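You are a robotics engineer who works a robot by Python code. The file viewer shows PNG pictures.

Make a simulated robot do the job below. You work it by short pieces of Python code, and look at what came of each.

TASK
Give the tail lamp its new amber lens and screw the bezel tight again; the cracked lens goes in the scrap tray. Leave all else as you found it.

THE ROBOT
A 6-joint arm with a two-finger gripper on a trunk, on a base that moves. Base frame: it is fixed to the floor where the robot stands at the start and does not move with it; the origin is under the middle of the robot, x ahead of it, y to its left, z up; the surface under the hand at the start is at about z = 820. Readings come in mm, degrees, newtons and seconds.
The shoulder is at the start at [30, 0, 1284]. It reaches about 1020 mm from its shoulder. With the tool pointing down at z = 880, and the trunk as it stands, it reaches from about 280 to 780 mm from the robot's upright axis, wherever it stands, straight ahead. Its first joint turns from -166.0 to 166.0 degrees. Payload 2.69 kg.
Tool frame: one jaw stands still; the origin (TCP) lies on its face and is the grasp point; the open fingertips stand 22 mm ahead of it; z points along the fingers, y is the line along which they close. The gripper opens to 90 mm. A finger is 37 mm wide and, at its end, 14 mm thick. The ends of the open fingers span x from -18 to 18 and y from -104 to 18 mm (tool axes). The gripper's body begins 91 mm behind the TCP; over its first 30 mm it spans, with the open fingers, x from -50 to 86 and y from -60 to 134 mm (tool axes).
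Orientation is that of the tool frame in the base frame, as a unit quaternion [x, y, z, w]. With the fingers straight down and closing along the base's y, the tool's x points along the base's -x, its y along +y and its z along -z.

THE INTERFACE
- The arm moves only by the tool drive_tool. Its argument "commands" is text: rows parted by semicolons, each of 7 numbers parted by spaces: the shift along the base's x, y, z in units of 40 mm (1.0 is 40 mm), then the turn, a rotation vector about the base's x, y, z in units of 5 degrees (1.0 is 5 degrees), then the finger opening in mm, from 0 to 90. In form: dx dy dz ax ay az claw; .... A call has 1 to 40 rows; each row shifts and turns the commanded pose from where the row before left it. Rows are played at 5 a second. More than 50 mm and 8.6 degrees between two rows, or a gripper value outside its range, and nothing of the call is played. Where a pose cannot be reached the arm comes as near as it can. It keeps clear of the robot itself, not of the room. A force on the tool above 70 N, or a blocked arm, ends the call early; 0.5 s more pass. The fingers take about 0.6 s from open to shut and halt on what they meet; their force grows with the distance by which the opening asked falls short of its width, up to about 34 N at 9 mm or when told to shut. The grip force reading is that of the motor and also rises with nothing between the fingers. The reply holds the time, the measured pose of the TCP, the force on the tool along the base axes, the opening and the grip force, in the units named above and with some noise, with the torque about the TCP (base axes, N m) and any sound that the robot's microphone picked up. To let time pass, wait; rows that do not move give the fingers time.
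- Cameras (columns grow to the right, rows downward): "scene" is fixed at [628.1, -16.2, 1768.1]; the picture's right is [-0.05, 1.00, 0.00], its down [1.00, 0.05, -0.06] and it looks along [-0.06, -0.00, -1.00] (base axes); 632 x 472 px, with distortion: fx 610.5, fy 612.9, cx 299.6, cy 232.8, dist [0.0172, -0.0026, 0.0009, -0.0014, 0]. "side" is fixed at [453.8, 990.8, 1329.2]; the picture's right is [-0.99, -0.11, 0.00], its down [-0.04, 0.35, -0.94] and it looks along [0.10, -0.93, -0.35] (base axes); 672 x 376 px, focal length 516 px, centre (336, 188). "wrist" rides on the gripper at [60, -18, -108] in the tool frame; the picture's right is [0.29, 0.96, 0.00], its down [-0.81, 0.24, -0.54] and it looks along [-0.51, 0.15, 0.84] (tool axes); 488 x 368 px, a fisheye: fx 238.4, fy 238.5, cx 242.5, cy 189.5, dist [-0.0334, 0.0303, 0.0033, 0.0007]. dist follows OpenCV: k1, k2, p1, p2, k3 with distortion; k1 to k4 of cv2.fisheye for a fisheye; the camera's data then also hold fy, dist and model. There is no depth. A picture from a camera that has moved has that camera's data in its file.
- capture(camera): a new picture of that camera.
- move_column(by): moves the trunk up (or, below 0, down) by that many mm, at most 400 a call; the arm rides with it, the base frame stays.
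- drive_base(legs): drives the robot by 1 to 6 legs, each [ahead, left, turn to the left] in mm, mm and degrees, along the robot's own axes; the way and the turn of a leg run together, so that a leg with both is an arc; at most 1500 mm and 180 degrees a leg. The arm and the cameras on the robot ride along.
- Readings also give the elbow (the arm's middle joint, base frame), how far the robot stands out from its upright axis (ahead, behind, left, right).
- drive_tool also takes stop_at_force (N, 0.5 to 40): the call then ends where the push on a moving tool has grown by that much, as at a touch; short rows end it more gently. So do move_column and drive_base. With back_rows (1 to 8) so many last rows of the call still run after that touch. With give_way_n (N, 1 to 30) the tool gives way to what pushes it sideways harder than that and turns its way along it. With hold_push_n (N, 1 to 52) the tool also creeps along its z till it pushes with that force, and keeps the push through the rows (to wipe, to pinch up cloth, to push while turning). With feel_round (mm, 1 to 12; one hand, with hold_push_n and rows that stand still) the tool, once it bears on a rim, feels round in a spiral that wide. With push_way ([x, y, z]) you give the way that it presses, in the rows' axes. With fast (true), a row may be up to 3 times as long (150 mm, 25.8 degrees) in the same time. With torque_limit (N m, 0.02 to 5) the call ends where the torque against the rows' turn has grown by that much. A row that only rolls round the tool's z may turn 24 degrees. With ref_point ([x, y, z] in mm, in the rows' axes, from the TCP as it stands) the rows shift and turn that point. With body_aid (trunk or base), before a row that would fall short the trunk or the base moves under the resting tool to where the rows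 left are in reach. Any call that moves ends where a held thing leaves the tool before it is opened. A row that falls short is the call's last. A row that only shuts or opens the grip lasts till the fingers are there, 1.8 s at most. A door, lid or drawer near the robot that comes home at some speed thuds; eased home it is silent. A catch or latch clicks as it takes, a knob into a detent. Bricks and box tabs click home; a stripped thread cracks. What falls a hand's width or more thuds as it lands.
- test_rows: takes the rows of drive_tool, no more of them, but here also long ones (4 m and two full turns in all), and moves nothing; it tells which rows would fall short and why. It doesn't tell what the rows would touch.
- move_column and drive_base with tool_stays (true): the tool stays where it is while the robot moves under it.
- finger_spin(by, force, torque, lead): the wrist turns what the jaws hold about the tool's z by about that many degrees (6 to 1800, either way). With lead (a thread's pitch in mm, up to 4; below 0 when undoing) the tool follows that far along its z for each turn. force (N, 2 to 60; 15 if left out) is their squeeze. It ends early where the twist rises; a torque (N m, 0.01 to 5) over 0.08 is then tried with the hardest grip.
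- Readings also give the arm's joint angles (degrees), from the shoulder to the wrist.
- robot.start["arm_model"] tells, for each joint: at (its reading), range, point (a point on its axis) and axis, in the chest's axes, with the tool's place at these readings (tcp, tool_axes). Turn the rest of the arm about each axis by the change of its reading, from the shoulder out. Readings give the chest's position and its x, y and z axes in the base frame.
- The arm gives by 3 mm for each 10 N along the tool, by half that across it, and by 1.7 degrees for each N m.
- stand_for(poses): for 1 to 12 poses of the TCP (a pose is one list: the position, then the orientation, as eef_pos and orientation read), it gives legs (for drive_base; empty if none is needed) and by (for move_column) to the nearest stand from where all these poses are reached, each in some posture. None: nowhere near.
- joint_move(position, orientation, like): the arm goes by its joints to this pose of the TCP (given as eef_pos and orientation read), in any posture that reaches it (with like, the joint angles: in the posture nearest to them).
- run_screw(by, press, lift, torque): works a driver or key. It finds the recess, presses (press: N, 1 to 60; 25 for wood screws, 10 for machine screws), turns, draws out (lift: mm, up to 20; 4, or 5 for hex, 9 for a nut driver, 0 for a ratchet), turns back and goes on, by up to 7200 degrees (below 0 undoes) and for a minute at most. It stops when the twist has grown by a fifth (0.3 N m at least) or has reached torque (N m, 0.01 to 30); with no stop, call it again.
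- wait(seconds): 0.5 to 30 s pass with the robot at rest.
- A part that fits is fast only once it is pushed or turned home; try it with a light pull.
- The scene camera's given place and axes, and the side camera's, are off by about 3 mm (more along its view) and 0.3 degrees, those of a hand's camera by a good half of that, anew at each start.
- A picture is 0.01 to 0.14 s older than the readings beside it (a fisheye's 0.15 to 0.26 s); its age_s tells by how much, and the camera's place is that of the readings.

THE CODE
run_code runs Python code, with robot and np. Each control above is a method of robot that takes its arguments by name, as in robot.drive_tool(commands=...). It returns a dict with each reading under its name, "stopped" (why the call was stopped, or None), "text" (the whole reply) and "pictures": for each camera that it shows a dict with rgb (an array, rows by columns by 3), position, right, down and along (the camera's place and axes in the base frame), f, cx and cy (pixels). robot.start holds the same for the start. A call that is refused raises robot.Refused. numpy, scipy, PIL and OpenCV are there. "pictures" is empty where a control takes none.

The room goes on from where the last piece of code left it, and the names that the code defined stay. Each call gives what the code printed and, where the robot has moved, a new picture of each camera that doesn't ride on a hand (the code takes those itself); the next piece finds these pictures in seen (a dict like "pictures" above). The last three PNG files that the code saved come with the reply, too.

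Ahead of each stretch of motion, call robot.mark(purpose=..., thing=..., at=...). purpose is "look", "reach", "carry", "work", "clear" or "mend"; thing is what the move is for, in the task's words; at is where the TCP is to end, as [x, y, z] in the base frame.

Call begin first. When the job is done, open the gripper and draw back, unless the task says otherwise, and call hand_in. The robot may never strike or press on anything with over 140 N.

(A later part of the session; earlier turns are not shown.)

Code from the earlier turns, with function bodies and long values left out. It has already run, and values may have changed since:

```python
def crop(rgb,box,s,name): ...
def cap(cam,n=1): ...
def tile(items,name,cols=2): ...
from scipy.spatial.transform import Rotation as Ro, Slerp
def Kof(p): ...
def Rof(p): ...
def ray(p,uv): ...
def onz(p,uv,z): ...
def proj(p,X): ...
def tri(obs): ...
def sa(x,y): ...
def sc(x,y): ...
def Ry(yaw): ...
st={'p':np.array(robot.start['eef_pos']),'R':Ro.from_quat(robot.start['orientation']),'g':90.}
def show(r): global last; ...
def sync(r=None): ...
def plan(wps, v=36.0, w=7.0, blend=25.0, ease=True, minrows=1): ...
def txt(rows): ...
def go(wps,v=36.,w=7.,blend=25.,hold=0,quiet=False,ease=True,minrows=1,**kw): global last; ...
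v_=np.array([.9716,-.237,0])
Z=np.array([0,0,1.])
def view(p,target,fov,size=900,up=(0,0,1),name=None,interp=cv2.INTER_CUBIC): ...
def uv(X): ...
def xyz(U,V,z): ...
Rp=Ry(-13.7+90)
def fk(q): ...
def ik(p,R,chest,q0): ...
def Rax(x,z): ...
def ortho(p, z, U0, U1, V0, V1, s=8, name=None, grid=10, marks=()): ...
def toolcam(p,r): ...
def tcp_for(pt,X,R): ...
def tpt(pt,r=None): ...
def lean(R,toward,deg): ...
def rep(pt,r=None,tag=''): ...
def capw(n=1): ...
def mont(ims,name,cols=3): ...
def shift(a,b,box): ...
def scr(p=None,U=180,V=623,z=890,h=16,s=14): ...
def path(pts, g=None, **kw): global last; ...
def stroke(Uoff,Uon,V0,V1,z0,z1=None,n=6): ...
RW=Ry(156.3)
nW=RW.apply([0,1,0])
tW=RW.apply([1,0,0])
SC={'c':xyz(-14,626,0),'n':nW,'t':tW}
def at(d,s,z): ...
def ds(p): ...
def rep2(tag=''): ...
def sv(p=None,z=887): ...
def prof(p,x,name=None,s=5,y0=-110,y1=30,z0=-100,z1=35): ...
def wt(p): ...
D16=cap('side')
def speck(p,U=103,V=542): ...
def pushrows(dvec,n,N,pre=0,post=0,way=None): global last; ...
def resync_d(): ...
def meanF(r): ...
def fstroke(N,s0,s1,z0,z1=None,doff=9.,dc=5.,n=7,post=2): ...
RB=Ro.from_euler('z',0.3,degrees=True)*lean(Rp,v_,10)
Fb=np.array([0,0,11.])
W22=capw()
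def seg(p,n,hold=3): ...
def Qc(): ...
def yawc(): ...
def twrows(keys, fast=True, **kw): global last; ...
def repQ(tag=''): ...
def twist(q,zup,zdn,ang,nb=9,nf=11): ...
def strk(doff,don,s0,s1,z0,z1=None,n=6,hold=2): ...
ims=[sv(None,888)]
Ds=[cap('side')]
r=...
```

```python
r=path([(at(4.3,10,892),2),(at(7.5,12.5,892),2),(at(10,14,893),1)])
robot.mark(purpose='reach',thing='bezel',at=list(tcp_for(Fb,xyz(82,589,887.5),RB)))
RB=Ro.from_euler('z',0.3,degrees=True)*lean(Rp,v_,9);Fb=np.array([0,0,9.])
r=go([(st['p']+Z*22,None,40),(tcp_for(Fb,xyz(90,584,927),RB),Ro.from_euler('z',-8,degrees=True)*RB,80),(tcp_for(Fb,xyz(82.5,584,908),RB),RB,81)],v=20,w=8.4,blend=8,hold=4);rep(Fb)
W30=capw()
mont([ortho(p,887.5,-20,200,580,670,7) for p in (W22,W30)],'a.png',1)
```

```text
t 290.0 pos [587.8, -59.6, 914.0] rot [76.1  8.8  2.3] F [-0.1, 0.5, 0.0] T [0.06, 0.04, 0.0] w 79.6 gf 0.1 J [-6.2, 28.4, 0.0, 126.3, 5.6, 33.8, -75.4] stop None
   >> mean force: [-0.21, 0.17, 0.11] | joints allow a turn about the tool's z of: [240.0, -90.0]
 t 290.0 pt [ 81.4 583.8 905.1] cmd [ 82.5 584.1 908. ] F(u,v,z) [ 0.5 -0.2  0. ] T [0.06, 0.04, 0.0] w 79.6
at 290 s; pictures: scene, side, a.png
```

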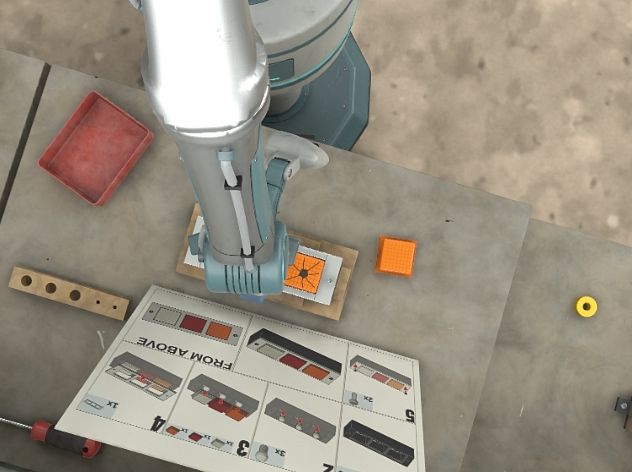

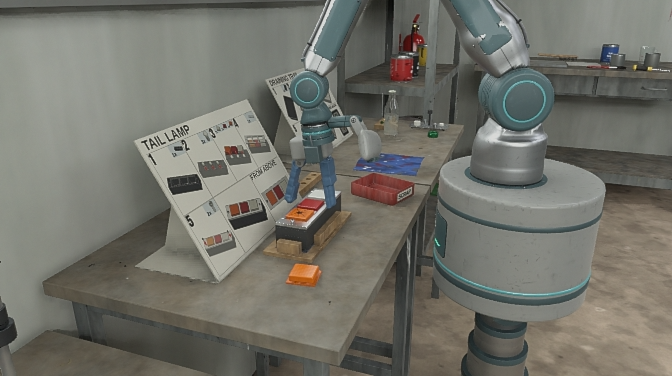

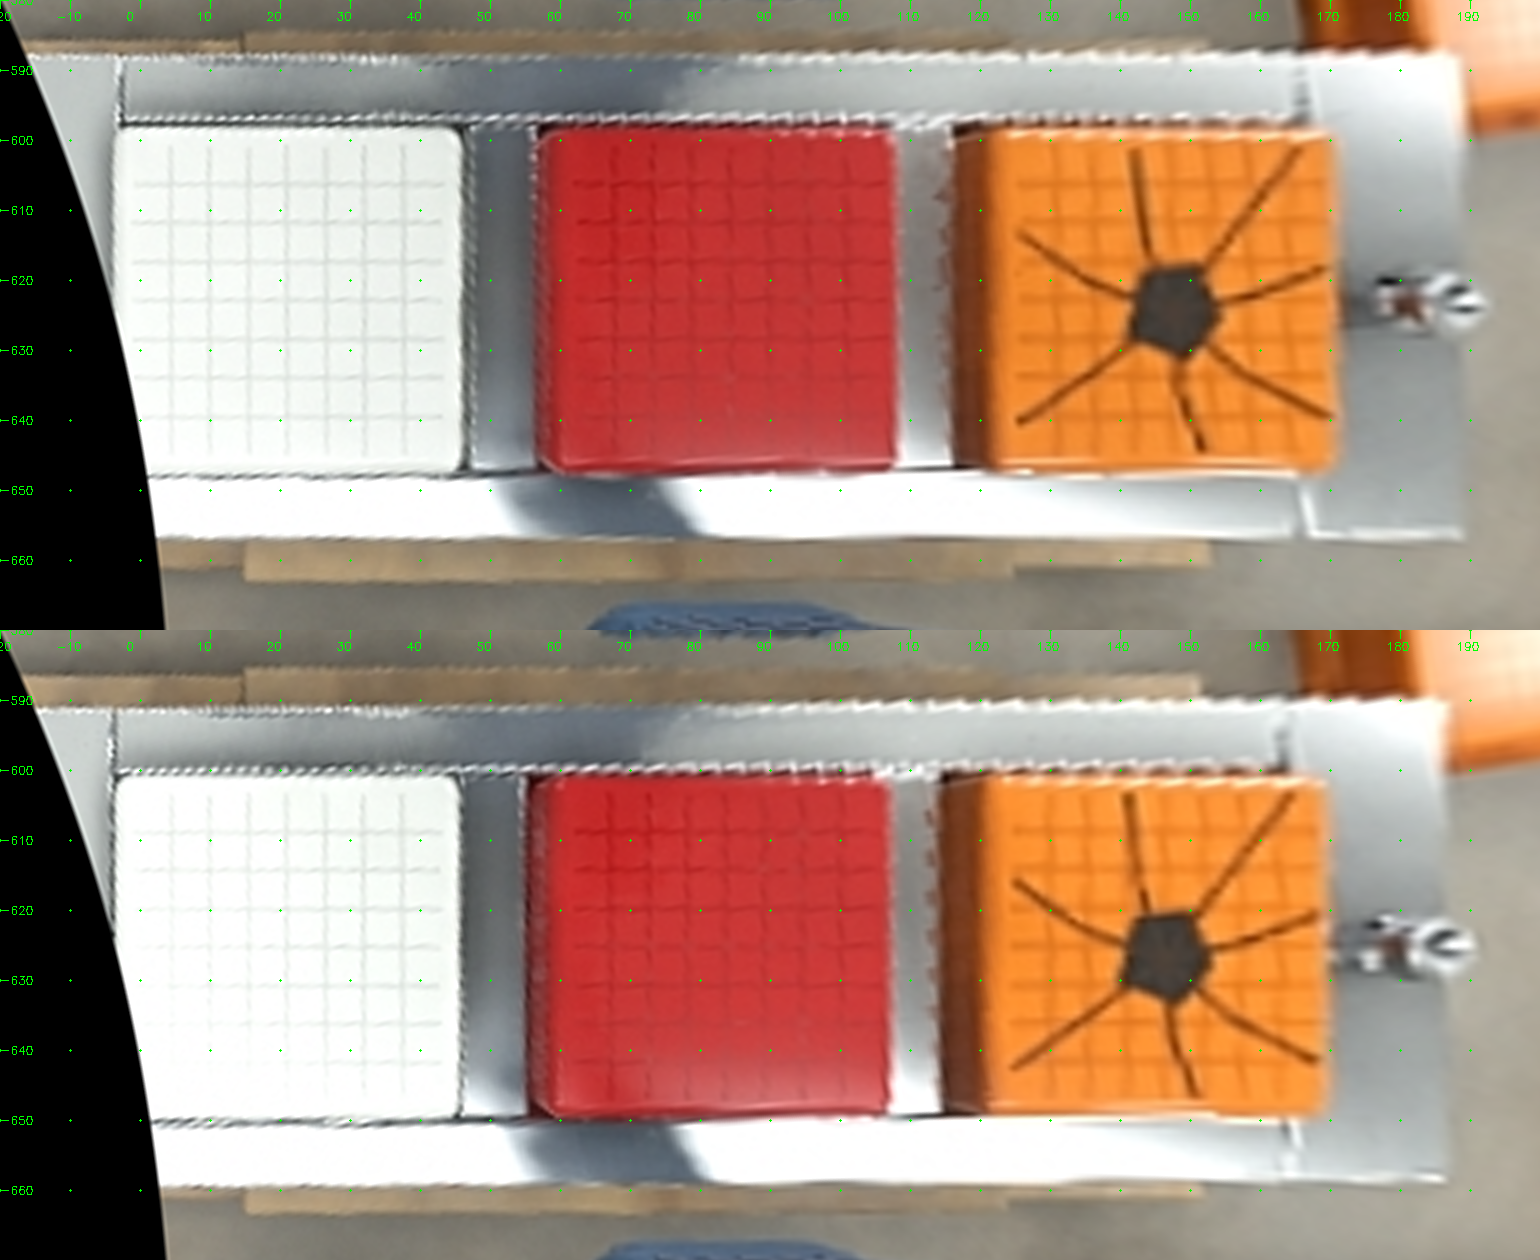

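```python
tg=tcp_for(Fb,xyz(82,590.2,889.3),RB)
r=go([(tg-v_*4+Z*2,RB,80),(tg,None,76)],v=8,blend=2,hold=1,quiet=True);rep(Fb)
r=path([(tg,4)],g=67.3);rep(Fb);print('grip',r['finger_force'])
bez_home=st['p'].copy();W31=capw()
robot.mark(purpose='carry',thing='bezel',at=list(xyz(-192,722,854)))
r=go([(bez_home+Z*3,None,None)],v=1.2,ease=False,hold=3);rep(Fb)
if not r['stopped']: r=go([(bez_home+Z*10,None,None)],v=1.2,ease=False,hold=3);rep(Fb)
W32=capw();D20=cap('side')
ortho(W32,tpt(Fb)[2],-40,200,570,680,6,'a.png',10);
tile([(D16['rgb'],(262,170,352,265),9),(D20['rgb'],(262,170,352,265),9)],'b.png')
```

```text
t 291.4 pt [ 80.5 589.3 886.9] cmd [ 82.  590.3 889.3] F(u,v,z) [-0.4  0.1  0. ] T [-0.02, -0.05, -0.02] w 75.7 
 t 293.2 pt [ 80.6 589.3 887. ] cmd [ 82.  590.3 889.3] F(u,v,z) [-0.1  0.   1.3] T [-0.09, -0.1, -0.03] w 70.2 
grip 8.2
t 294.5 pos [592.9, -61.0, 898.4] rot [76.   8.8  2.3] F [0.2, -1.6, -0.6] T [0.02, 0.05, -0.03] w 70.2 gf 8.2 J [-5.9, 30.8, 0.0, 125.6, 5.8, 32.1, -75.8] stop None
   >> mean force: [0.59, -0.43, -0.66] | joints allow a turn about the tool's z of: [240.0, -90.0]
 t 294.5 pt [ 81.3 589.1 889.5] cmd [ 82.  590.3 892.3] F(u,v,z) [-1.5  0.6 -0.6] T [0.02, 0.05, -0.03] w 70.2 
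t 296.4 pos [594.0, -60.3, 906.9] rot [76.   8.9  2.4] F [-0.4, -0.4, -0.4] T [0.02, 0.0, -0.06] w 69.5 gf 7.6 J [-5.9, 29.9, 0.0, 125.4, 5.8, 33.2, -75.7] stop None
   >> mean force: [-0.6, -0.39, -0.97] | joints allow a turn about the tool's z of: [240.0, -90.0]
 t 296.4 pt [ 82.2 590.  898. ] cmd [ 82.  590.3 899.3] F(u,v,z) [-0.5 -0.3 -0.4] T [0.02, 0.0, -0.06] w 69.5
at 296 s; pictures: scene, side, a.png, b.png
```

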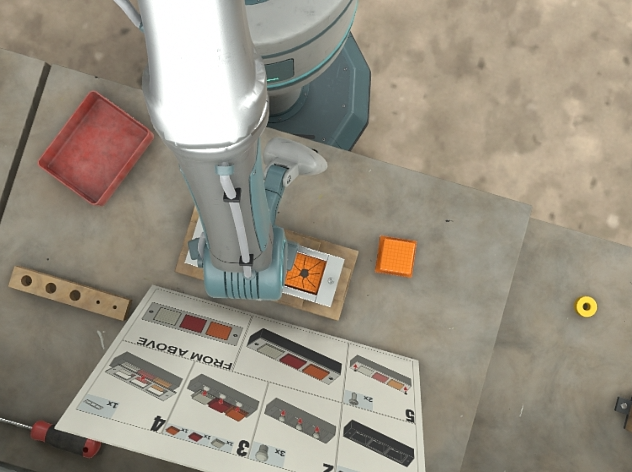

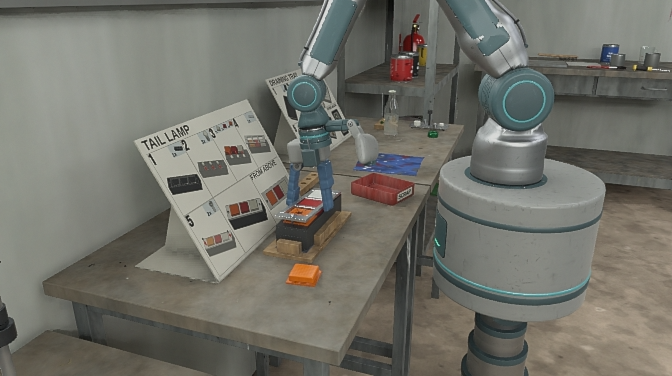

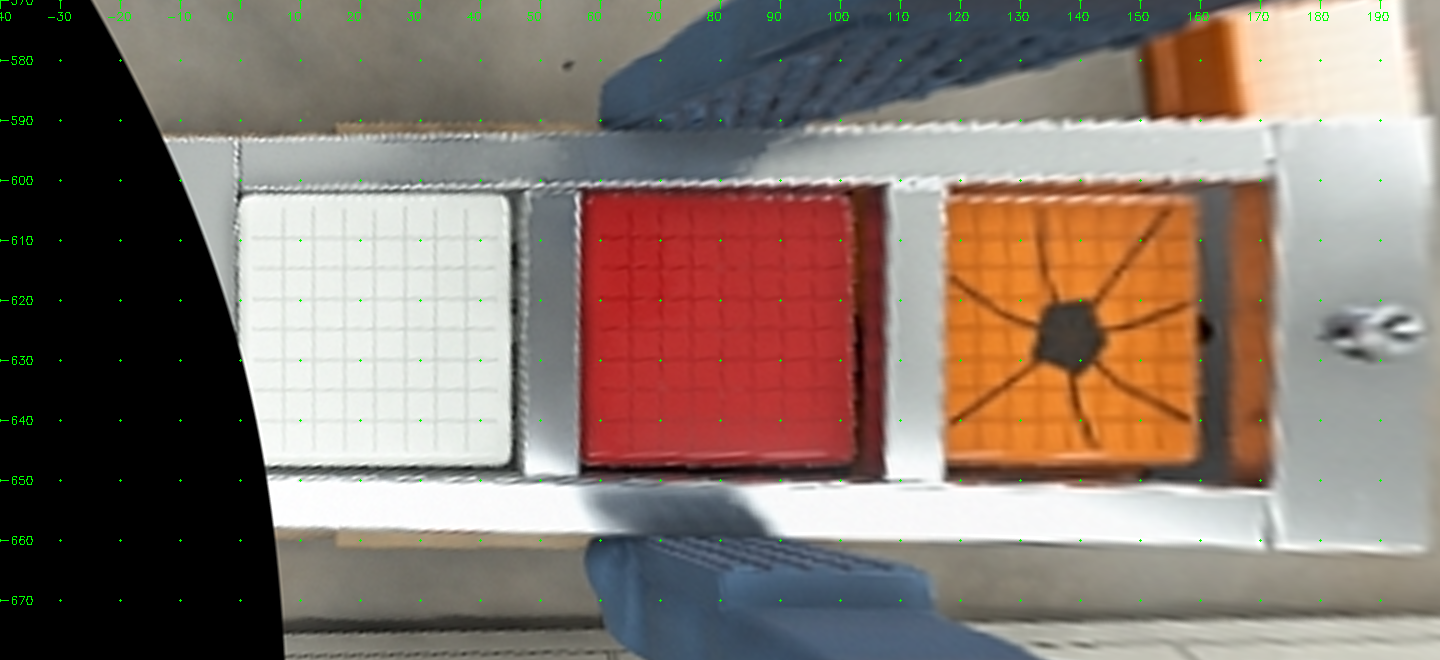

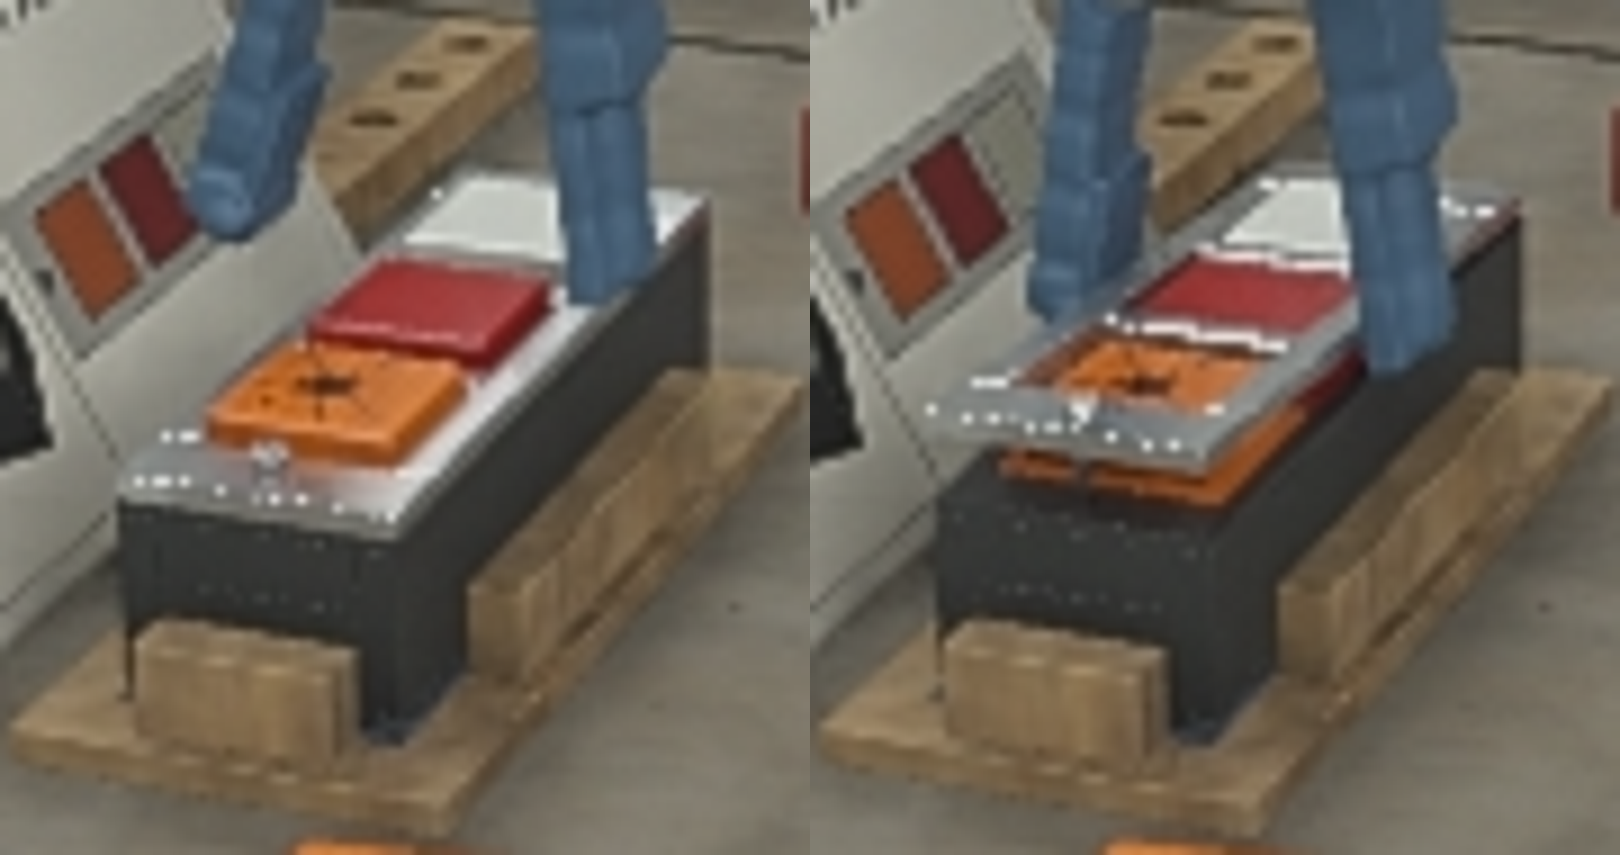

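```python
robot.mark(purpose='mend',thing='bezel',at=list(bez_home))
Ds=[D20];Ws=[W32]
for dz in(5,2):
    r=go([(bez_home+Z*dz,None,None)],v=1.0,ease=False,hold=3,quiet=True);rep(Fb);print(r.get('mean force'));Ds.append(cap('side'));Ws.append(capw())
tile([(d['rgb'],(268,195,328,245),9) for d in Ds],'b.png',3)
mont([view(p,xyz(181,625,898),14,500)['rgb'] for p in Ws],'a.png',3)
```

```text
t 298.1 pt [ 82.4 588.3 894.1] cmd [ 82.  590.3 894.3] F(u,v,z) [-0.8 -1.6  3. ] T [-0.14, -0.14, -0.03] w 69.5 
[-1.25, 1.0, 4.16]
 t 299.4 pt [ 82.2 587.2 893.6] cmd [ 82.  590.3 891.3] F(u,v,z) [-1.2 -2.7  8.3] T [-0.27, -0.44, -0.01] w 69.5 
[-3.34, 0.84, 8.66]
at 299 s; pictures: scene, side, b.png, a.png
```

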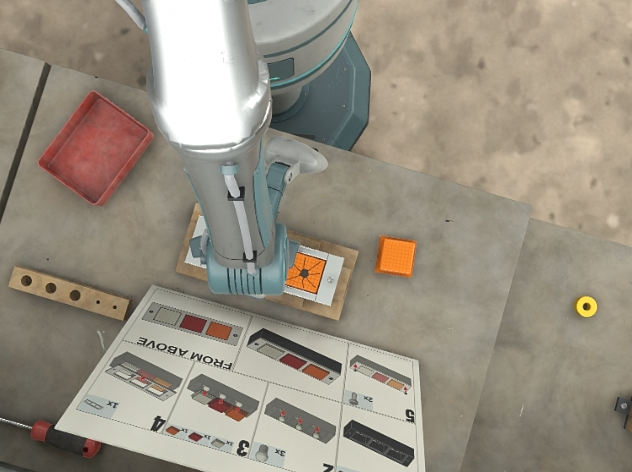

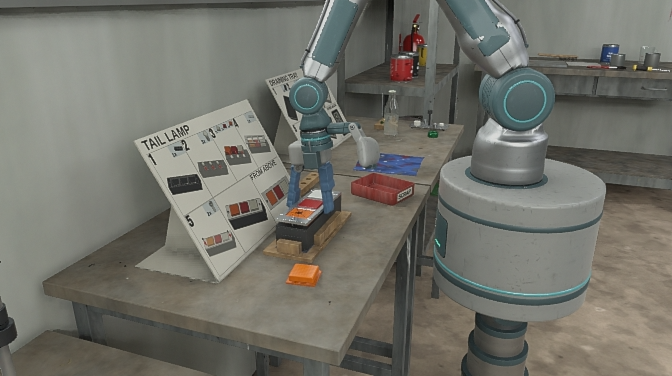

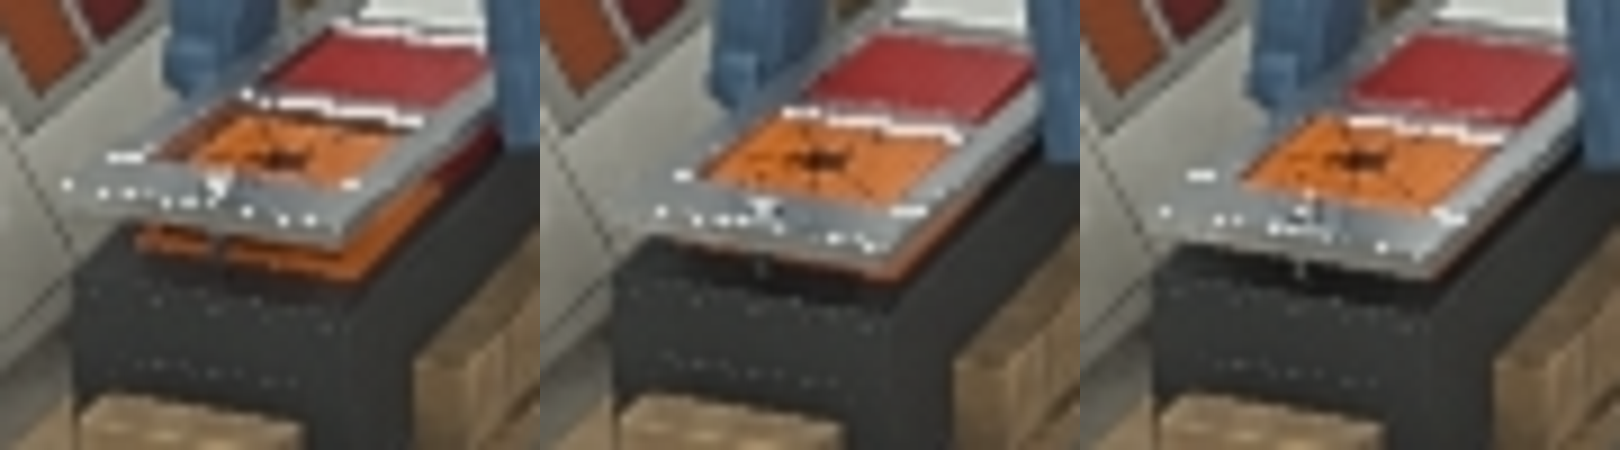

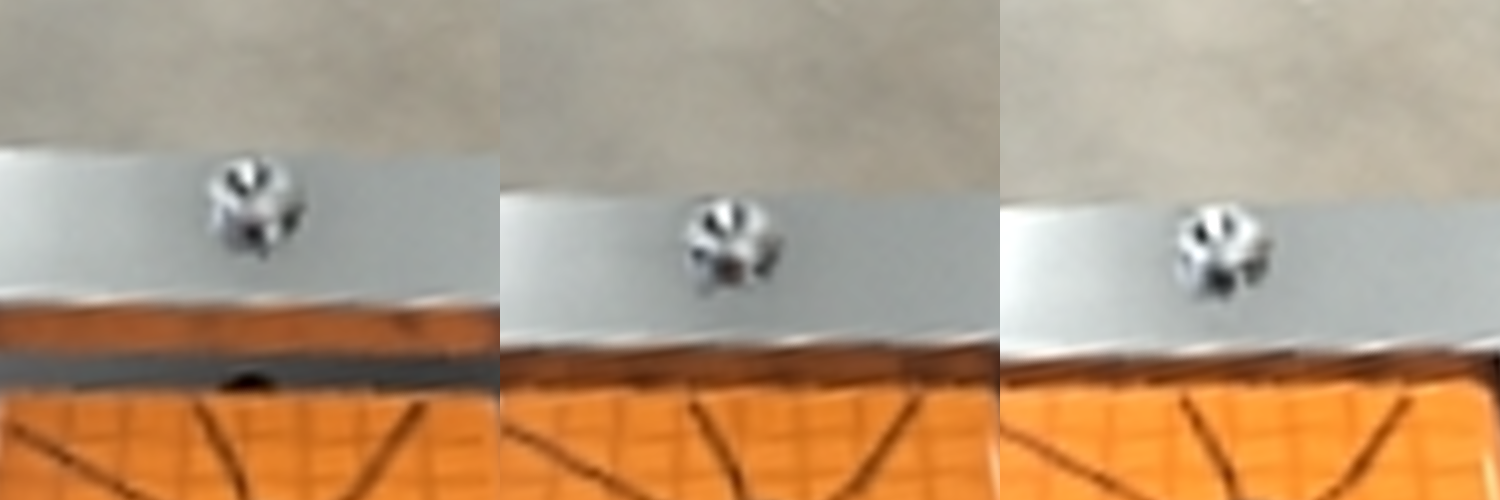

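```python
Ds=Ds[-1:];Ws=Ws[-1:]
r=path([(bez_home+Z*6+v_*1,3),(bez_home+Z*6+v_*2.5,2),(bez_home+Z*4+v_*2.5,3),(bez_home+Z*4+v_*2.5,3)]);rep(Fb);print(r.get('mean force'));Ds.append(cap('side'));Ws.append(capw())
if r['mean force'][2]<3:
    r=path([(bez_home+Z*0.5+v_*2,4),(bez_home+Z*.5+v_*2,3)]);rep(Fb);print(r.get('mean force'));Ds.append(cap('side'));Ws.append(capw())
tile([(d['rgb'],(268,195,328,245),9) for d in Ds],'b.png',3)
mont([view(p,xyz(181,625,898),14,500)['rgb'] for p in Ws],'a.png',3)
```

```text
t 301.7 pt [ 81.1 590.4 892.8] cmd [ 82.  592.8 893.3] F(u,v,z) [ 0.5 -2.6  1. ] T [-0.01, 0.03, -0.04] w 69.5 
[-1.76, 0.85, 1.47]
 t 303.2 pt [ 81.1 588.8 888.6] cmd [ 82.  592.3 889.8] F(u,v,z) [-0.9  2.3  1.4] T [-0.16, -0.08, 0.0] w 69.5 
[0.8, -1.16, 1.43]
at 303 s; pictures: scene, side, b.png, a.png
```

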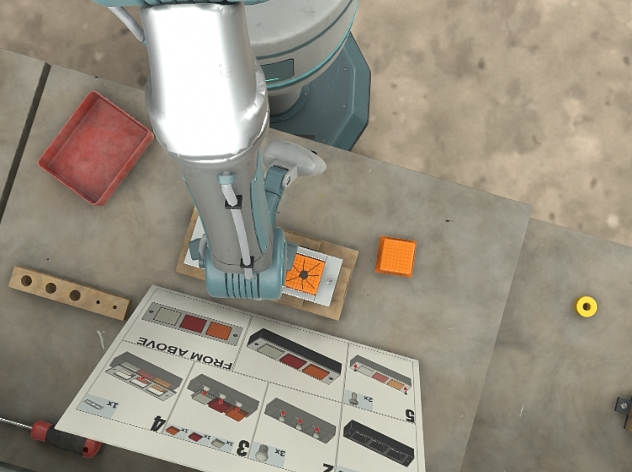

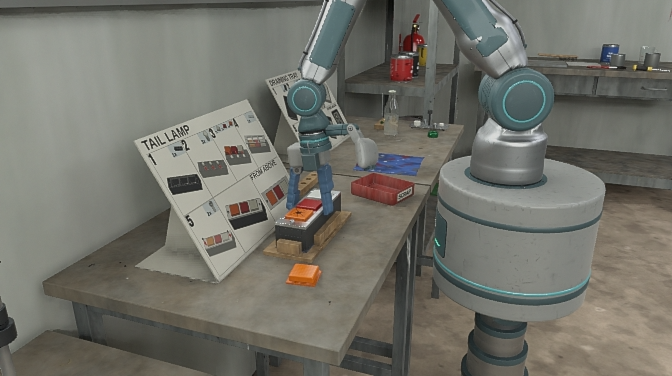

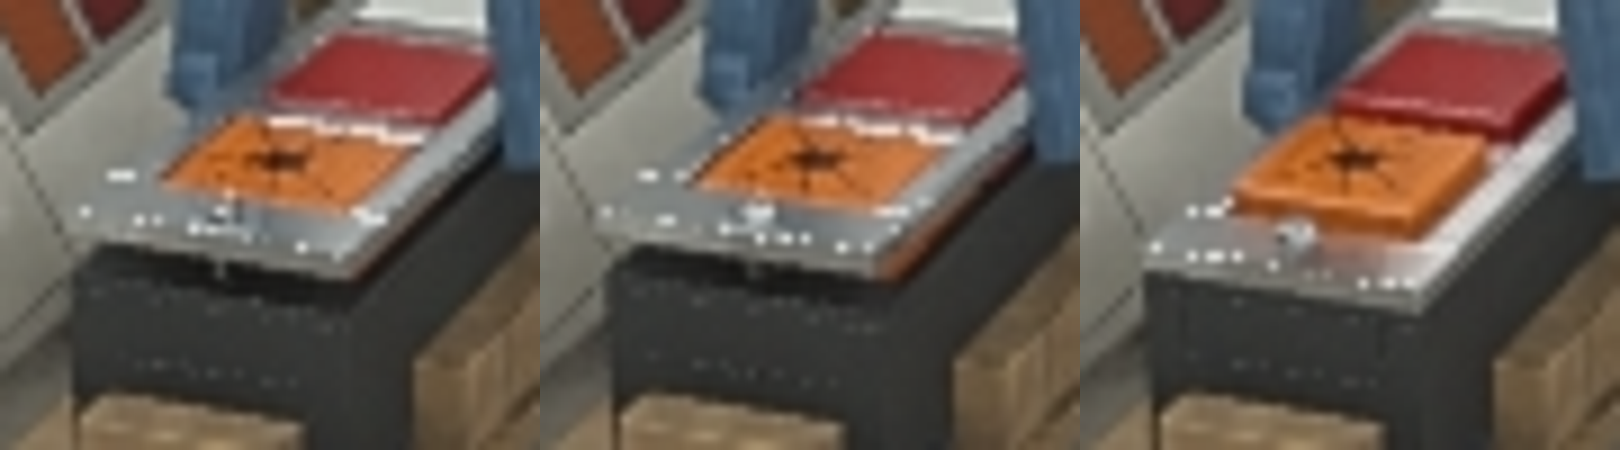

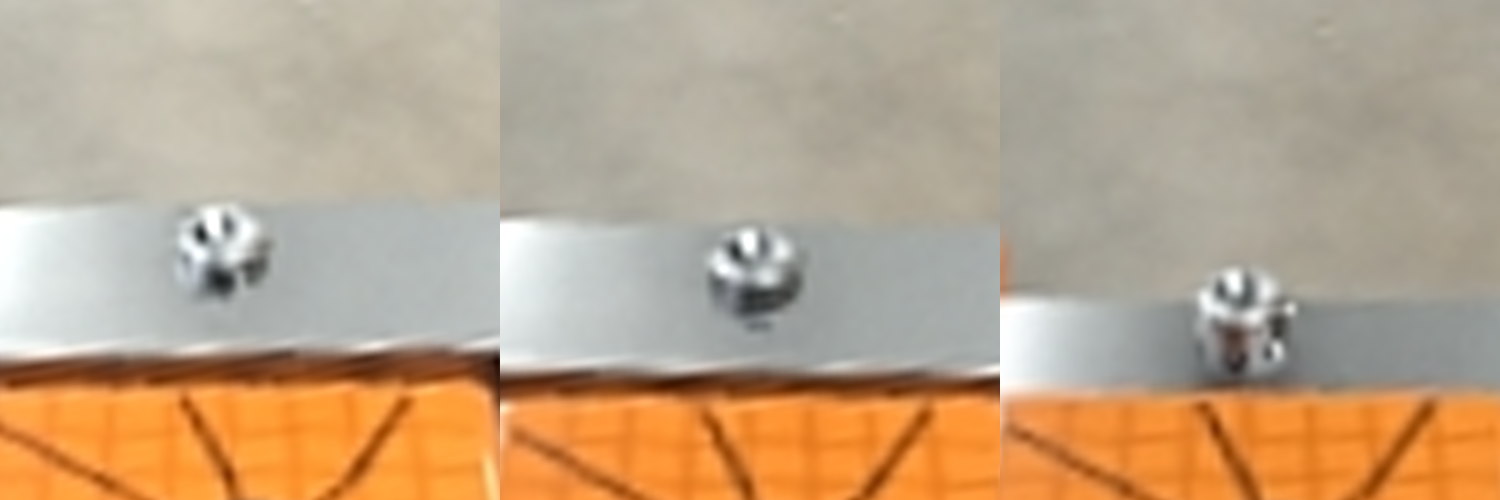

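```python
r=path([(st['p']-Z*.5,2)],g=78)
SC.update(c=xyz(-14.5,625.5,0),n=nW,t=tW)
robot.mark(purpose='reach',thing='bezel screw at the white end',at=list(at(8,4,892)))
r=go([(st['p']-v_*4,None,80),(st['p']-v_*4+Z*42,None,78),(at(6,3,916),Ry(148),22),(at(10,3,892),RW,20)],v=20,w=8.4,blend=4,hold=3);rep2()
W33=capw();mont([sv(W33,887)],'a.png',1)
```

```text
t 307.7 pos [602.0, -173.2, 913.3] rot [155.9  -0.    0.2] F [-0.1, -0.4, -0.3] T [-0.01, -0.02, -0.01] w 21.3 gf 0.0 J [8.5, 26.8, 0.0, 129.5, 0.6, 23.7, -165.2] stop None
   >> mean force: [-0.11, -0.27, 0.42] | joints allow a turn about the tool's z of: [330.0, 0.0]
 t 307.7 d,s,z [ 10.8   2.2 891.3] cmd [ 10.   3. 892.] F n,t,z [ 0.4  0.1 -0.3] w 21.3
at 308 s; pictures: scene, side, a.png
```

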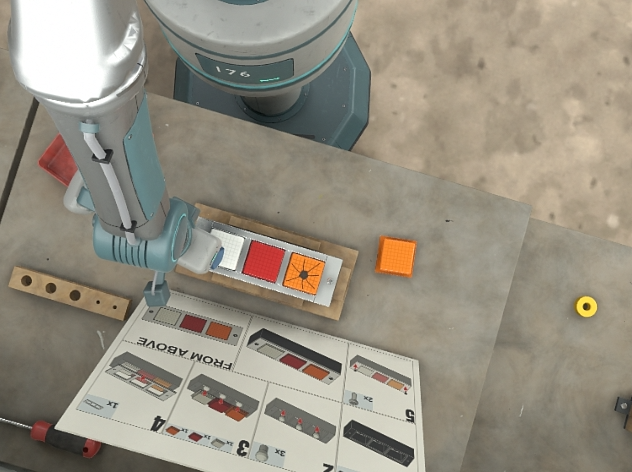

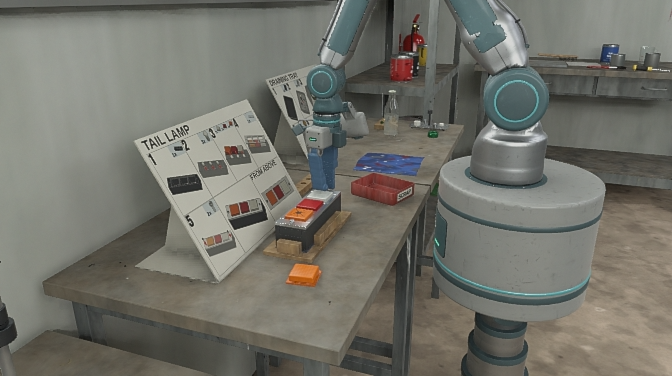

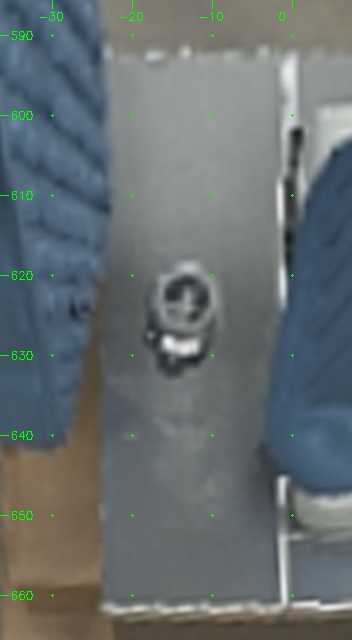

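```python
SC.update(c=xyz(-14,626.5,0))
robot.mark(purpose='work',thing='bezel screw at the white end',at=list(at(4,10,891)))
ims=[]
r=seg(at(-1,2.5,891.5),4,hold=2)
for s in(-4,-10,-3,3,9):
    r=seg(at(-1,s,891.5),3);ims.append(sv(None,887))
    if meanF(r)[0]<5: break
mont([i[100:540] for i in ims],'a.png',3)
```

```text
t 309.0 [  3.7   0.3 890.3] cmd [ -1.    2.5 891.5] F [8.84 0.22 0.79] T [-0.2, 0.1, 0.04]
t 310.3 [  3.2  -5.7 888.3] cmd [ -1.   -4.  891.5] F [12.51  3.36 -0.04] T [-0.22, 0.03, -0.03]
t 312.5 [  3.8 -10.9 887.8] cmd [ -1.  -10.  891.5] F [12.97  1.93  0.3 ] T [-0.25, 0.05, -0.12]
t 313.8 [  3.8  -5.8 888.7] cmd [ -1.   -3.  891.5] F [11.12 -3.28  1.69] T [-0.16, 0.1, -0.06]
t 315.3 [  4.9  -2.1 890.1] cmd [ -1.    3.  891.5] F [13.24 -3.22  2.25] T [-0.21, 0.13, 0.04]
t 316.8 [  3.2   7.3 890.6] cmd [ -1.    9.  891.5] F [ 9.25 -0.4   1.07] T [-0.18, 0.09, 0.08]
at 317 s; pictures: scene, side, a.png
```

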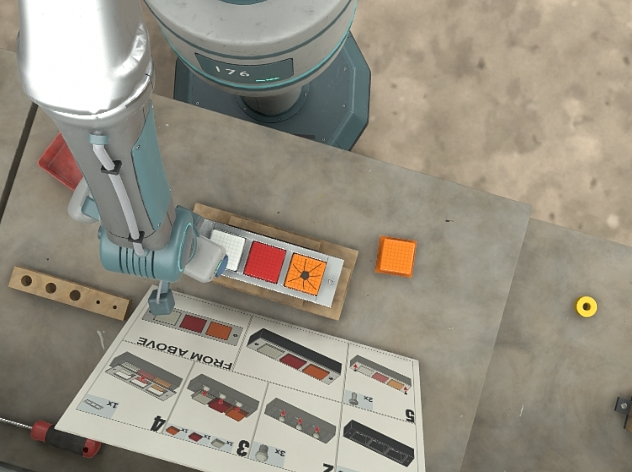

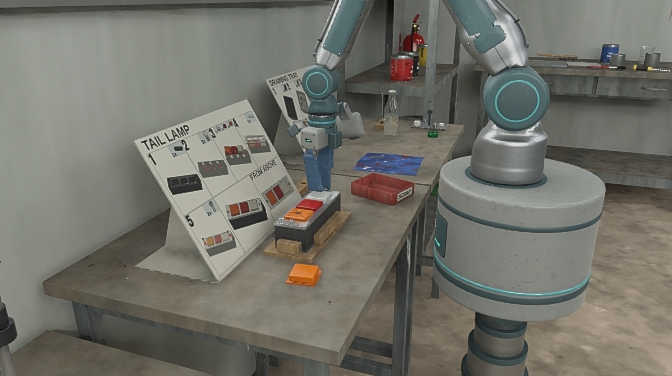

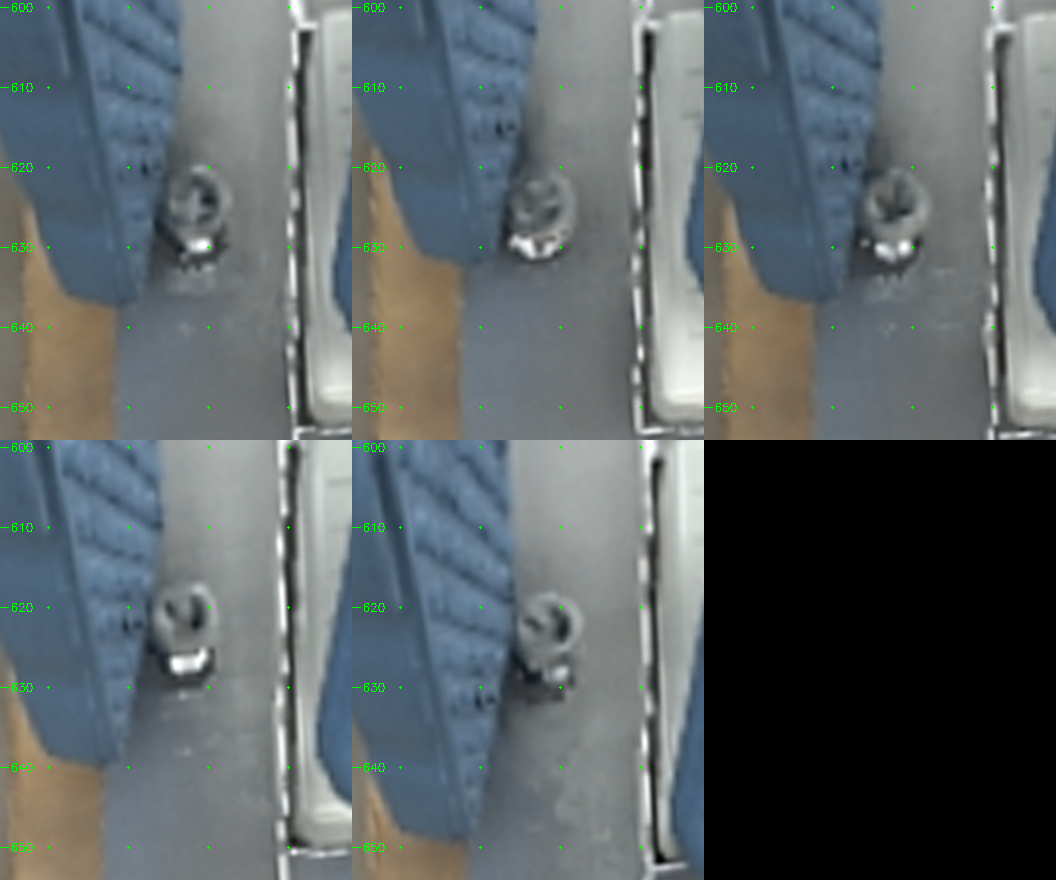

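```python
r=path([(at(2,11,891.5),2),(at(6,13.5,891.5),2),(at(9,14.5,892.5),1)])
robot.mark(purpose='reach',thing='bezel',at=list(tcp_for(Fb,xyz(84,590,887.5),RB)))
r=go([(st['p']+Z*22,None,40),(tcp_for(Fb,xyz(76,585,927),RB),Ro.from_euler('z',8,degrees=True)*RB,80),(tcp_for(Fb,xyz(84,585,908),RB),RB,81)],v=20,w=8.4,blend=8,hold=4);rep(Fb)
W34=capw()
mont([ortho(p,887.5,-20,200,580,670,7) for p in (W34,)],'a.png',1)
```

```text
t 321.8 pos [587.5, -58.0, 916.5] rot [76.1  8.8  2.3] F [-0.2, -0.4, -0.1] T [-0.03, 0.0, -0.03] w 79.4 gf 0.0 J [-6.3, 28.4, 0.0, 126.1, 5.6, 34.0, -75.2] stop None
   >> mean force: [-0.1, -0.2, 0.09] | joints allow a turn about the tool's z of: [240.0, -90.0]
 t 321.8 pt [ 82.9 583.1 907.6] cmd [ 84.  585.1 908. ] F(u,v,z) [-0.4 -0.1 -0.1] T [-0.03, 0.0, -0.03] w 79.4
at 322 s; pictures: scene, side, a.png
```

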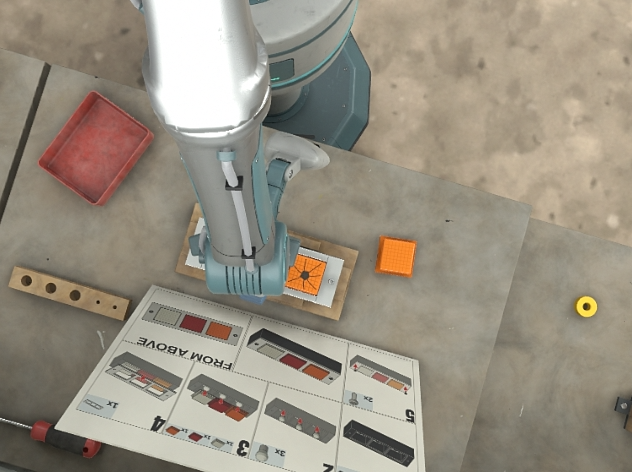

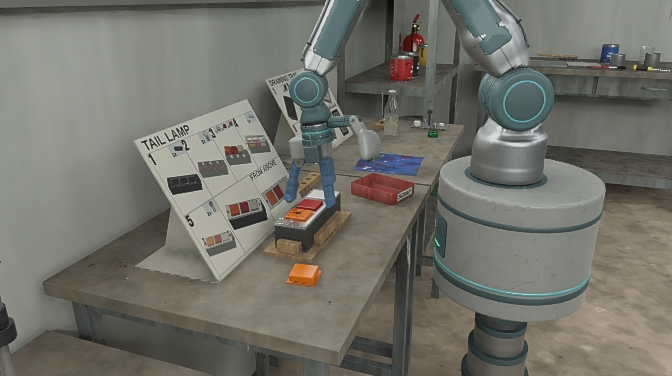

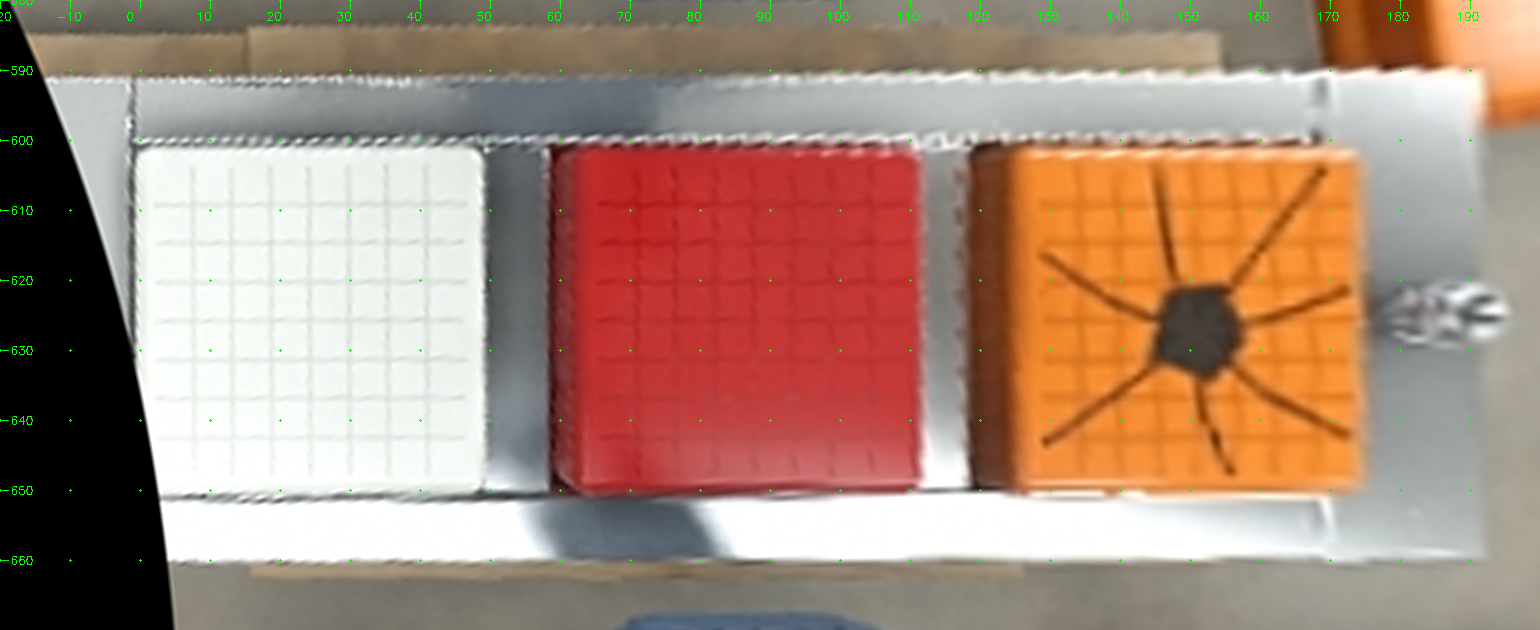

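```python
tg=tcp_for(Fb,xyz(85,591.7,888.3),RB)
r=go([(tg-v_*4+Z*2,RB,80),(tg,None,76)],v=8,blend=2,hold=1,quiet=True);rep(Fb)
r=path([(tg,4)],g=67.3);rep(Fb);print('grip',r['finger_force'])
bez_home=st['p'].copy();W35=capw()
robot.mark(purpose='carry',thing='bezel',at=list(xyz(-192,722,854)))
r=go([(bez_home+Z*9,None,None)],v=1.3,ease=False,hold=3);rep(Fb)
W36=capw();D21=cap('side')
mont([ortho(W35,887.5,-20,200,580,670,7),ortho(W36,tpt(Fb)[2],-20,200,580,670,7)],'a.png',1)
tile([(D16['rgb'],(262,170,352,265),9),(D21['rgb'],(262,170,352,265),9)],'b.png')
```

```text
t 323.2 pt [ 85.1 589.8 886.7] cmd [ 85.  591.8 888.3] F(u,v,z) [-0.2 -0.   0.2] T [0.01, 0.0, -0.02] w 75.4 
 t 324.3 pt [ 85.1 590.3 886.8] cmd [ 85.  591.8 888.3] F(u,v,z) [-0.8  0.1  0.4] T [0.02, -0.06, -0.05] w 70.4 
grip 9.5
t 326.4 pos [592.9, -57.5, 903.3] rot [76.3  8.8  2.1] F [-0.1, 0.6, -1.0] T [-0.07, 0.05, 0.01] w 70.0 gf 9.5 J [-6.4, 30.4, 0.0, 125.1, 5.4, 33.1, -75.0] stop None
   >> mean force: [-0.32, -0.15, -1.67] | joints allow a turn about the tool's z of: [240.0, -90.0]
 t 326.4 pt [ 84.6 588.3 894.4] cmd [ 85.  591.8 897.3] F(u,v,z) [ 0.6 -0.2 -1. ] T [-0.07, 0.05, 0.01] w 70.0
at 326 s; pictures: scene, side, a.png, b.png
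```

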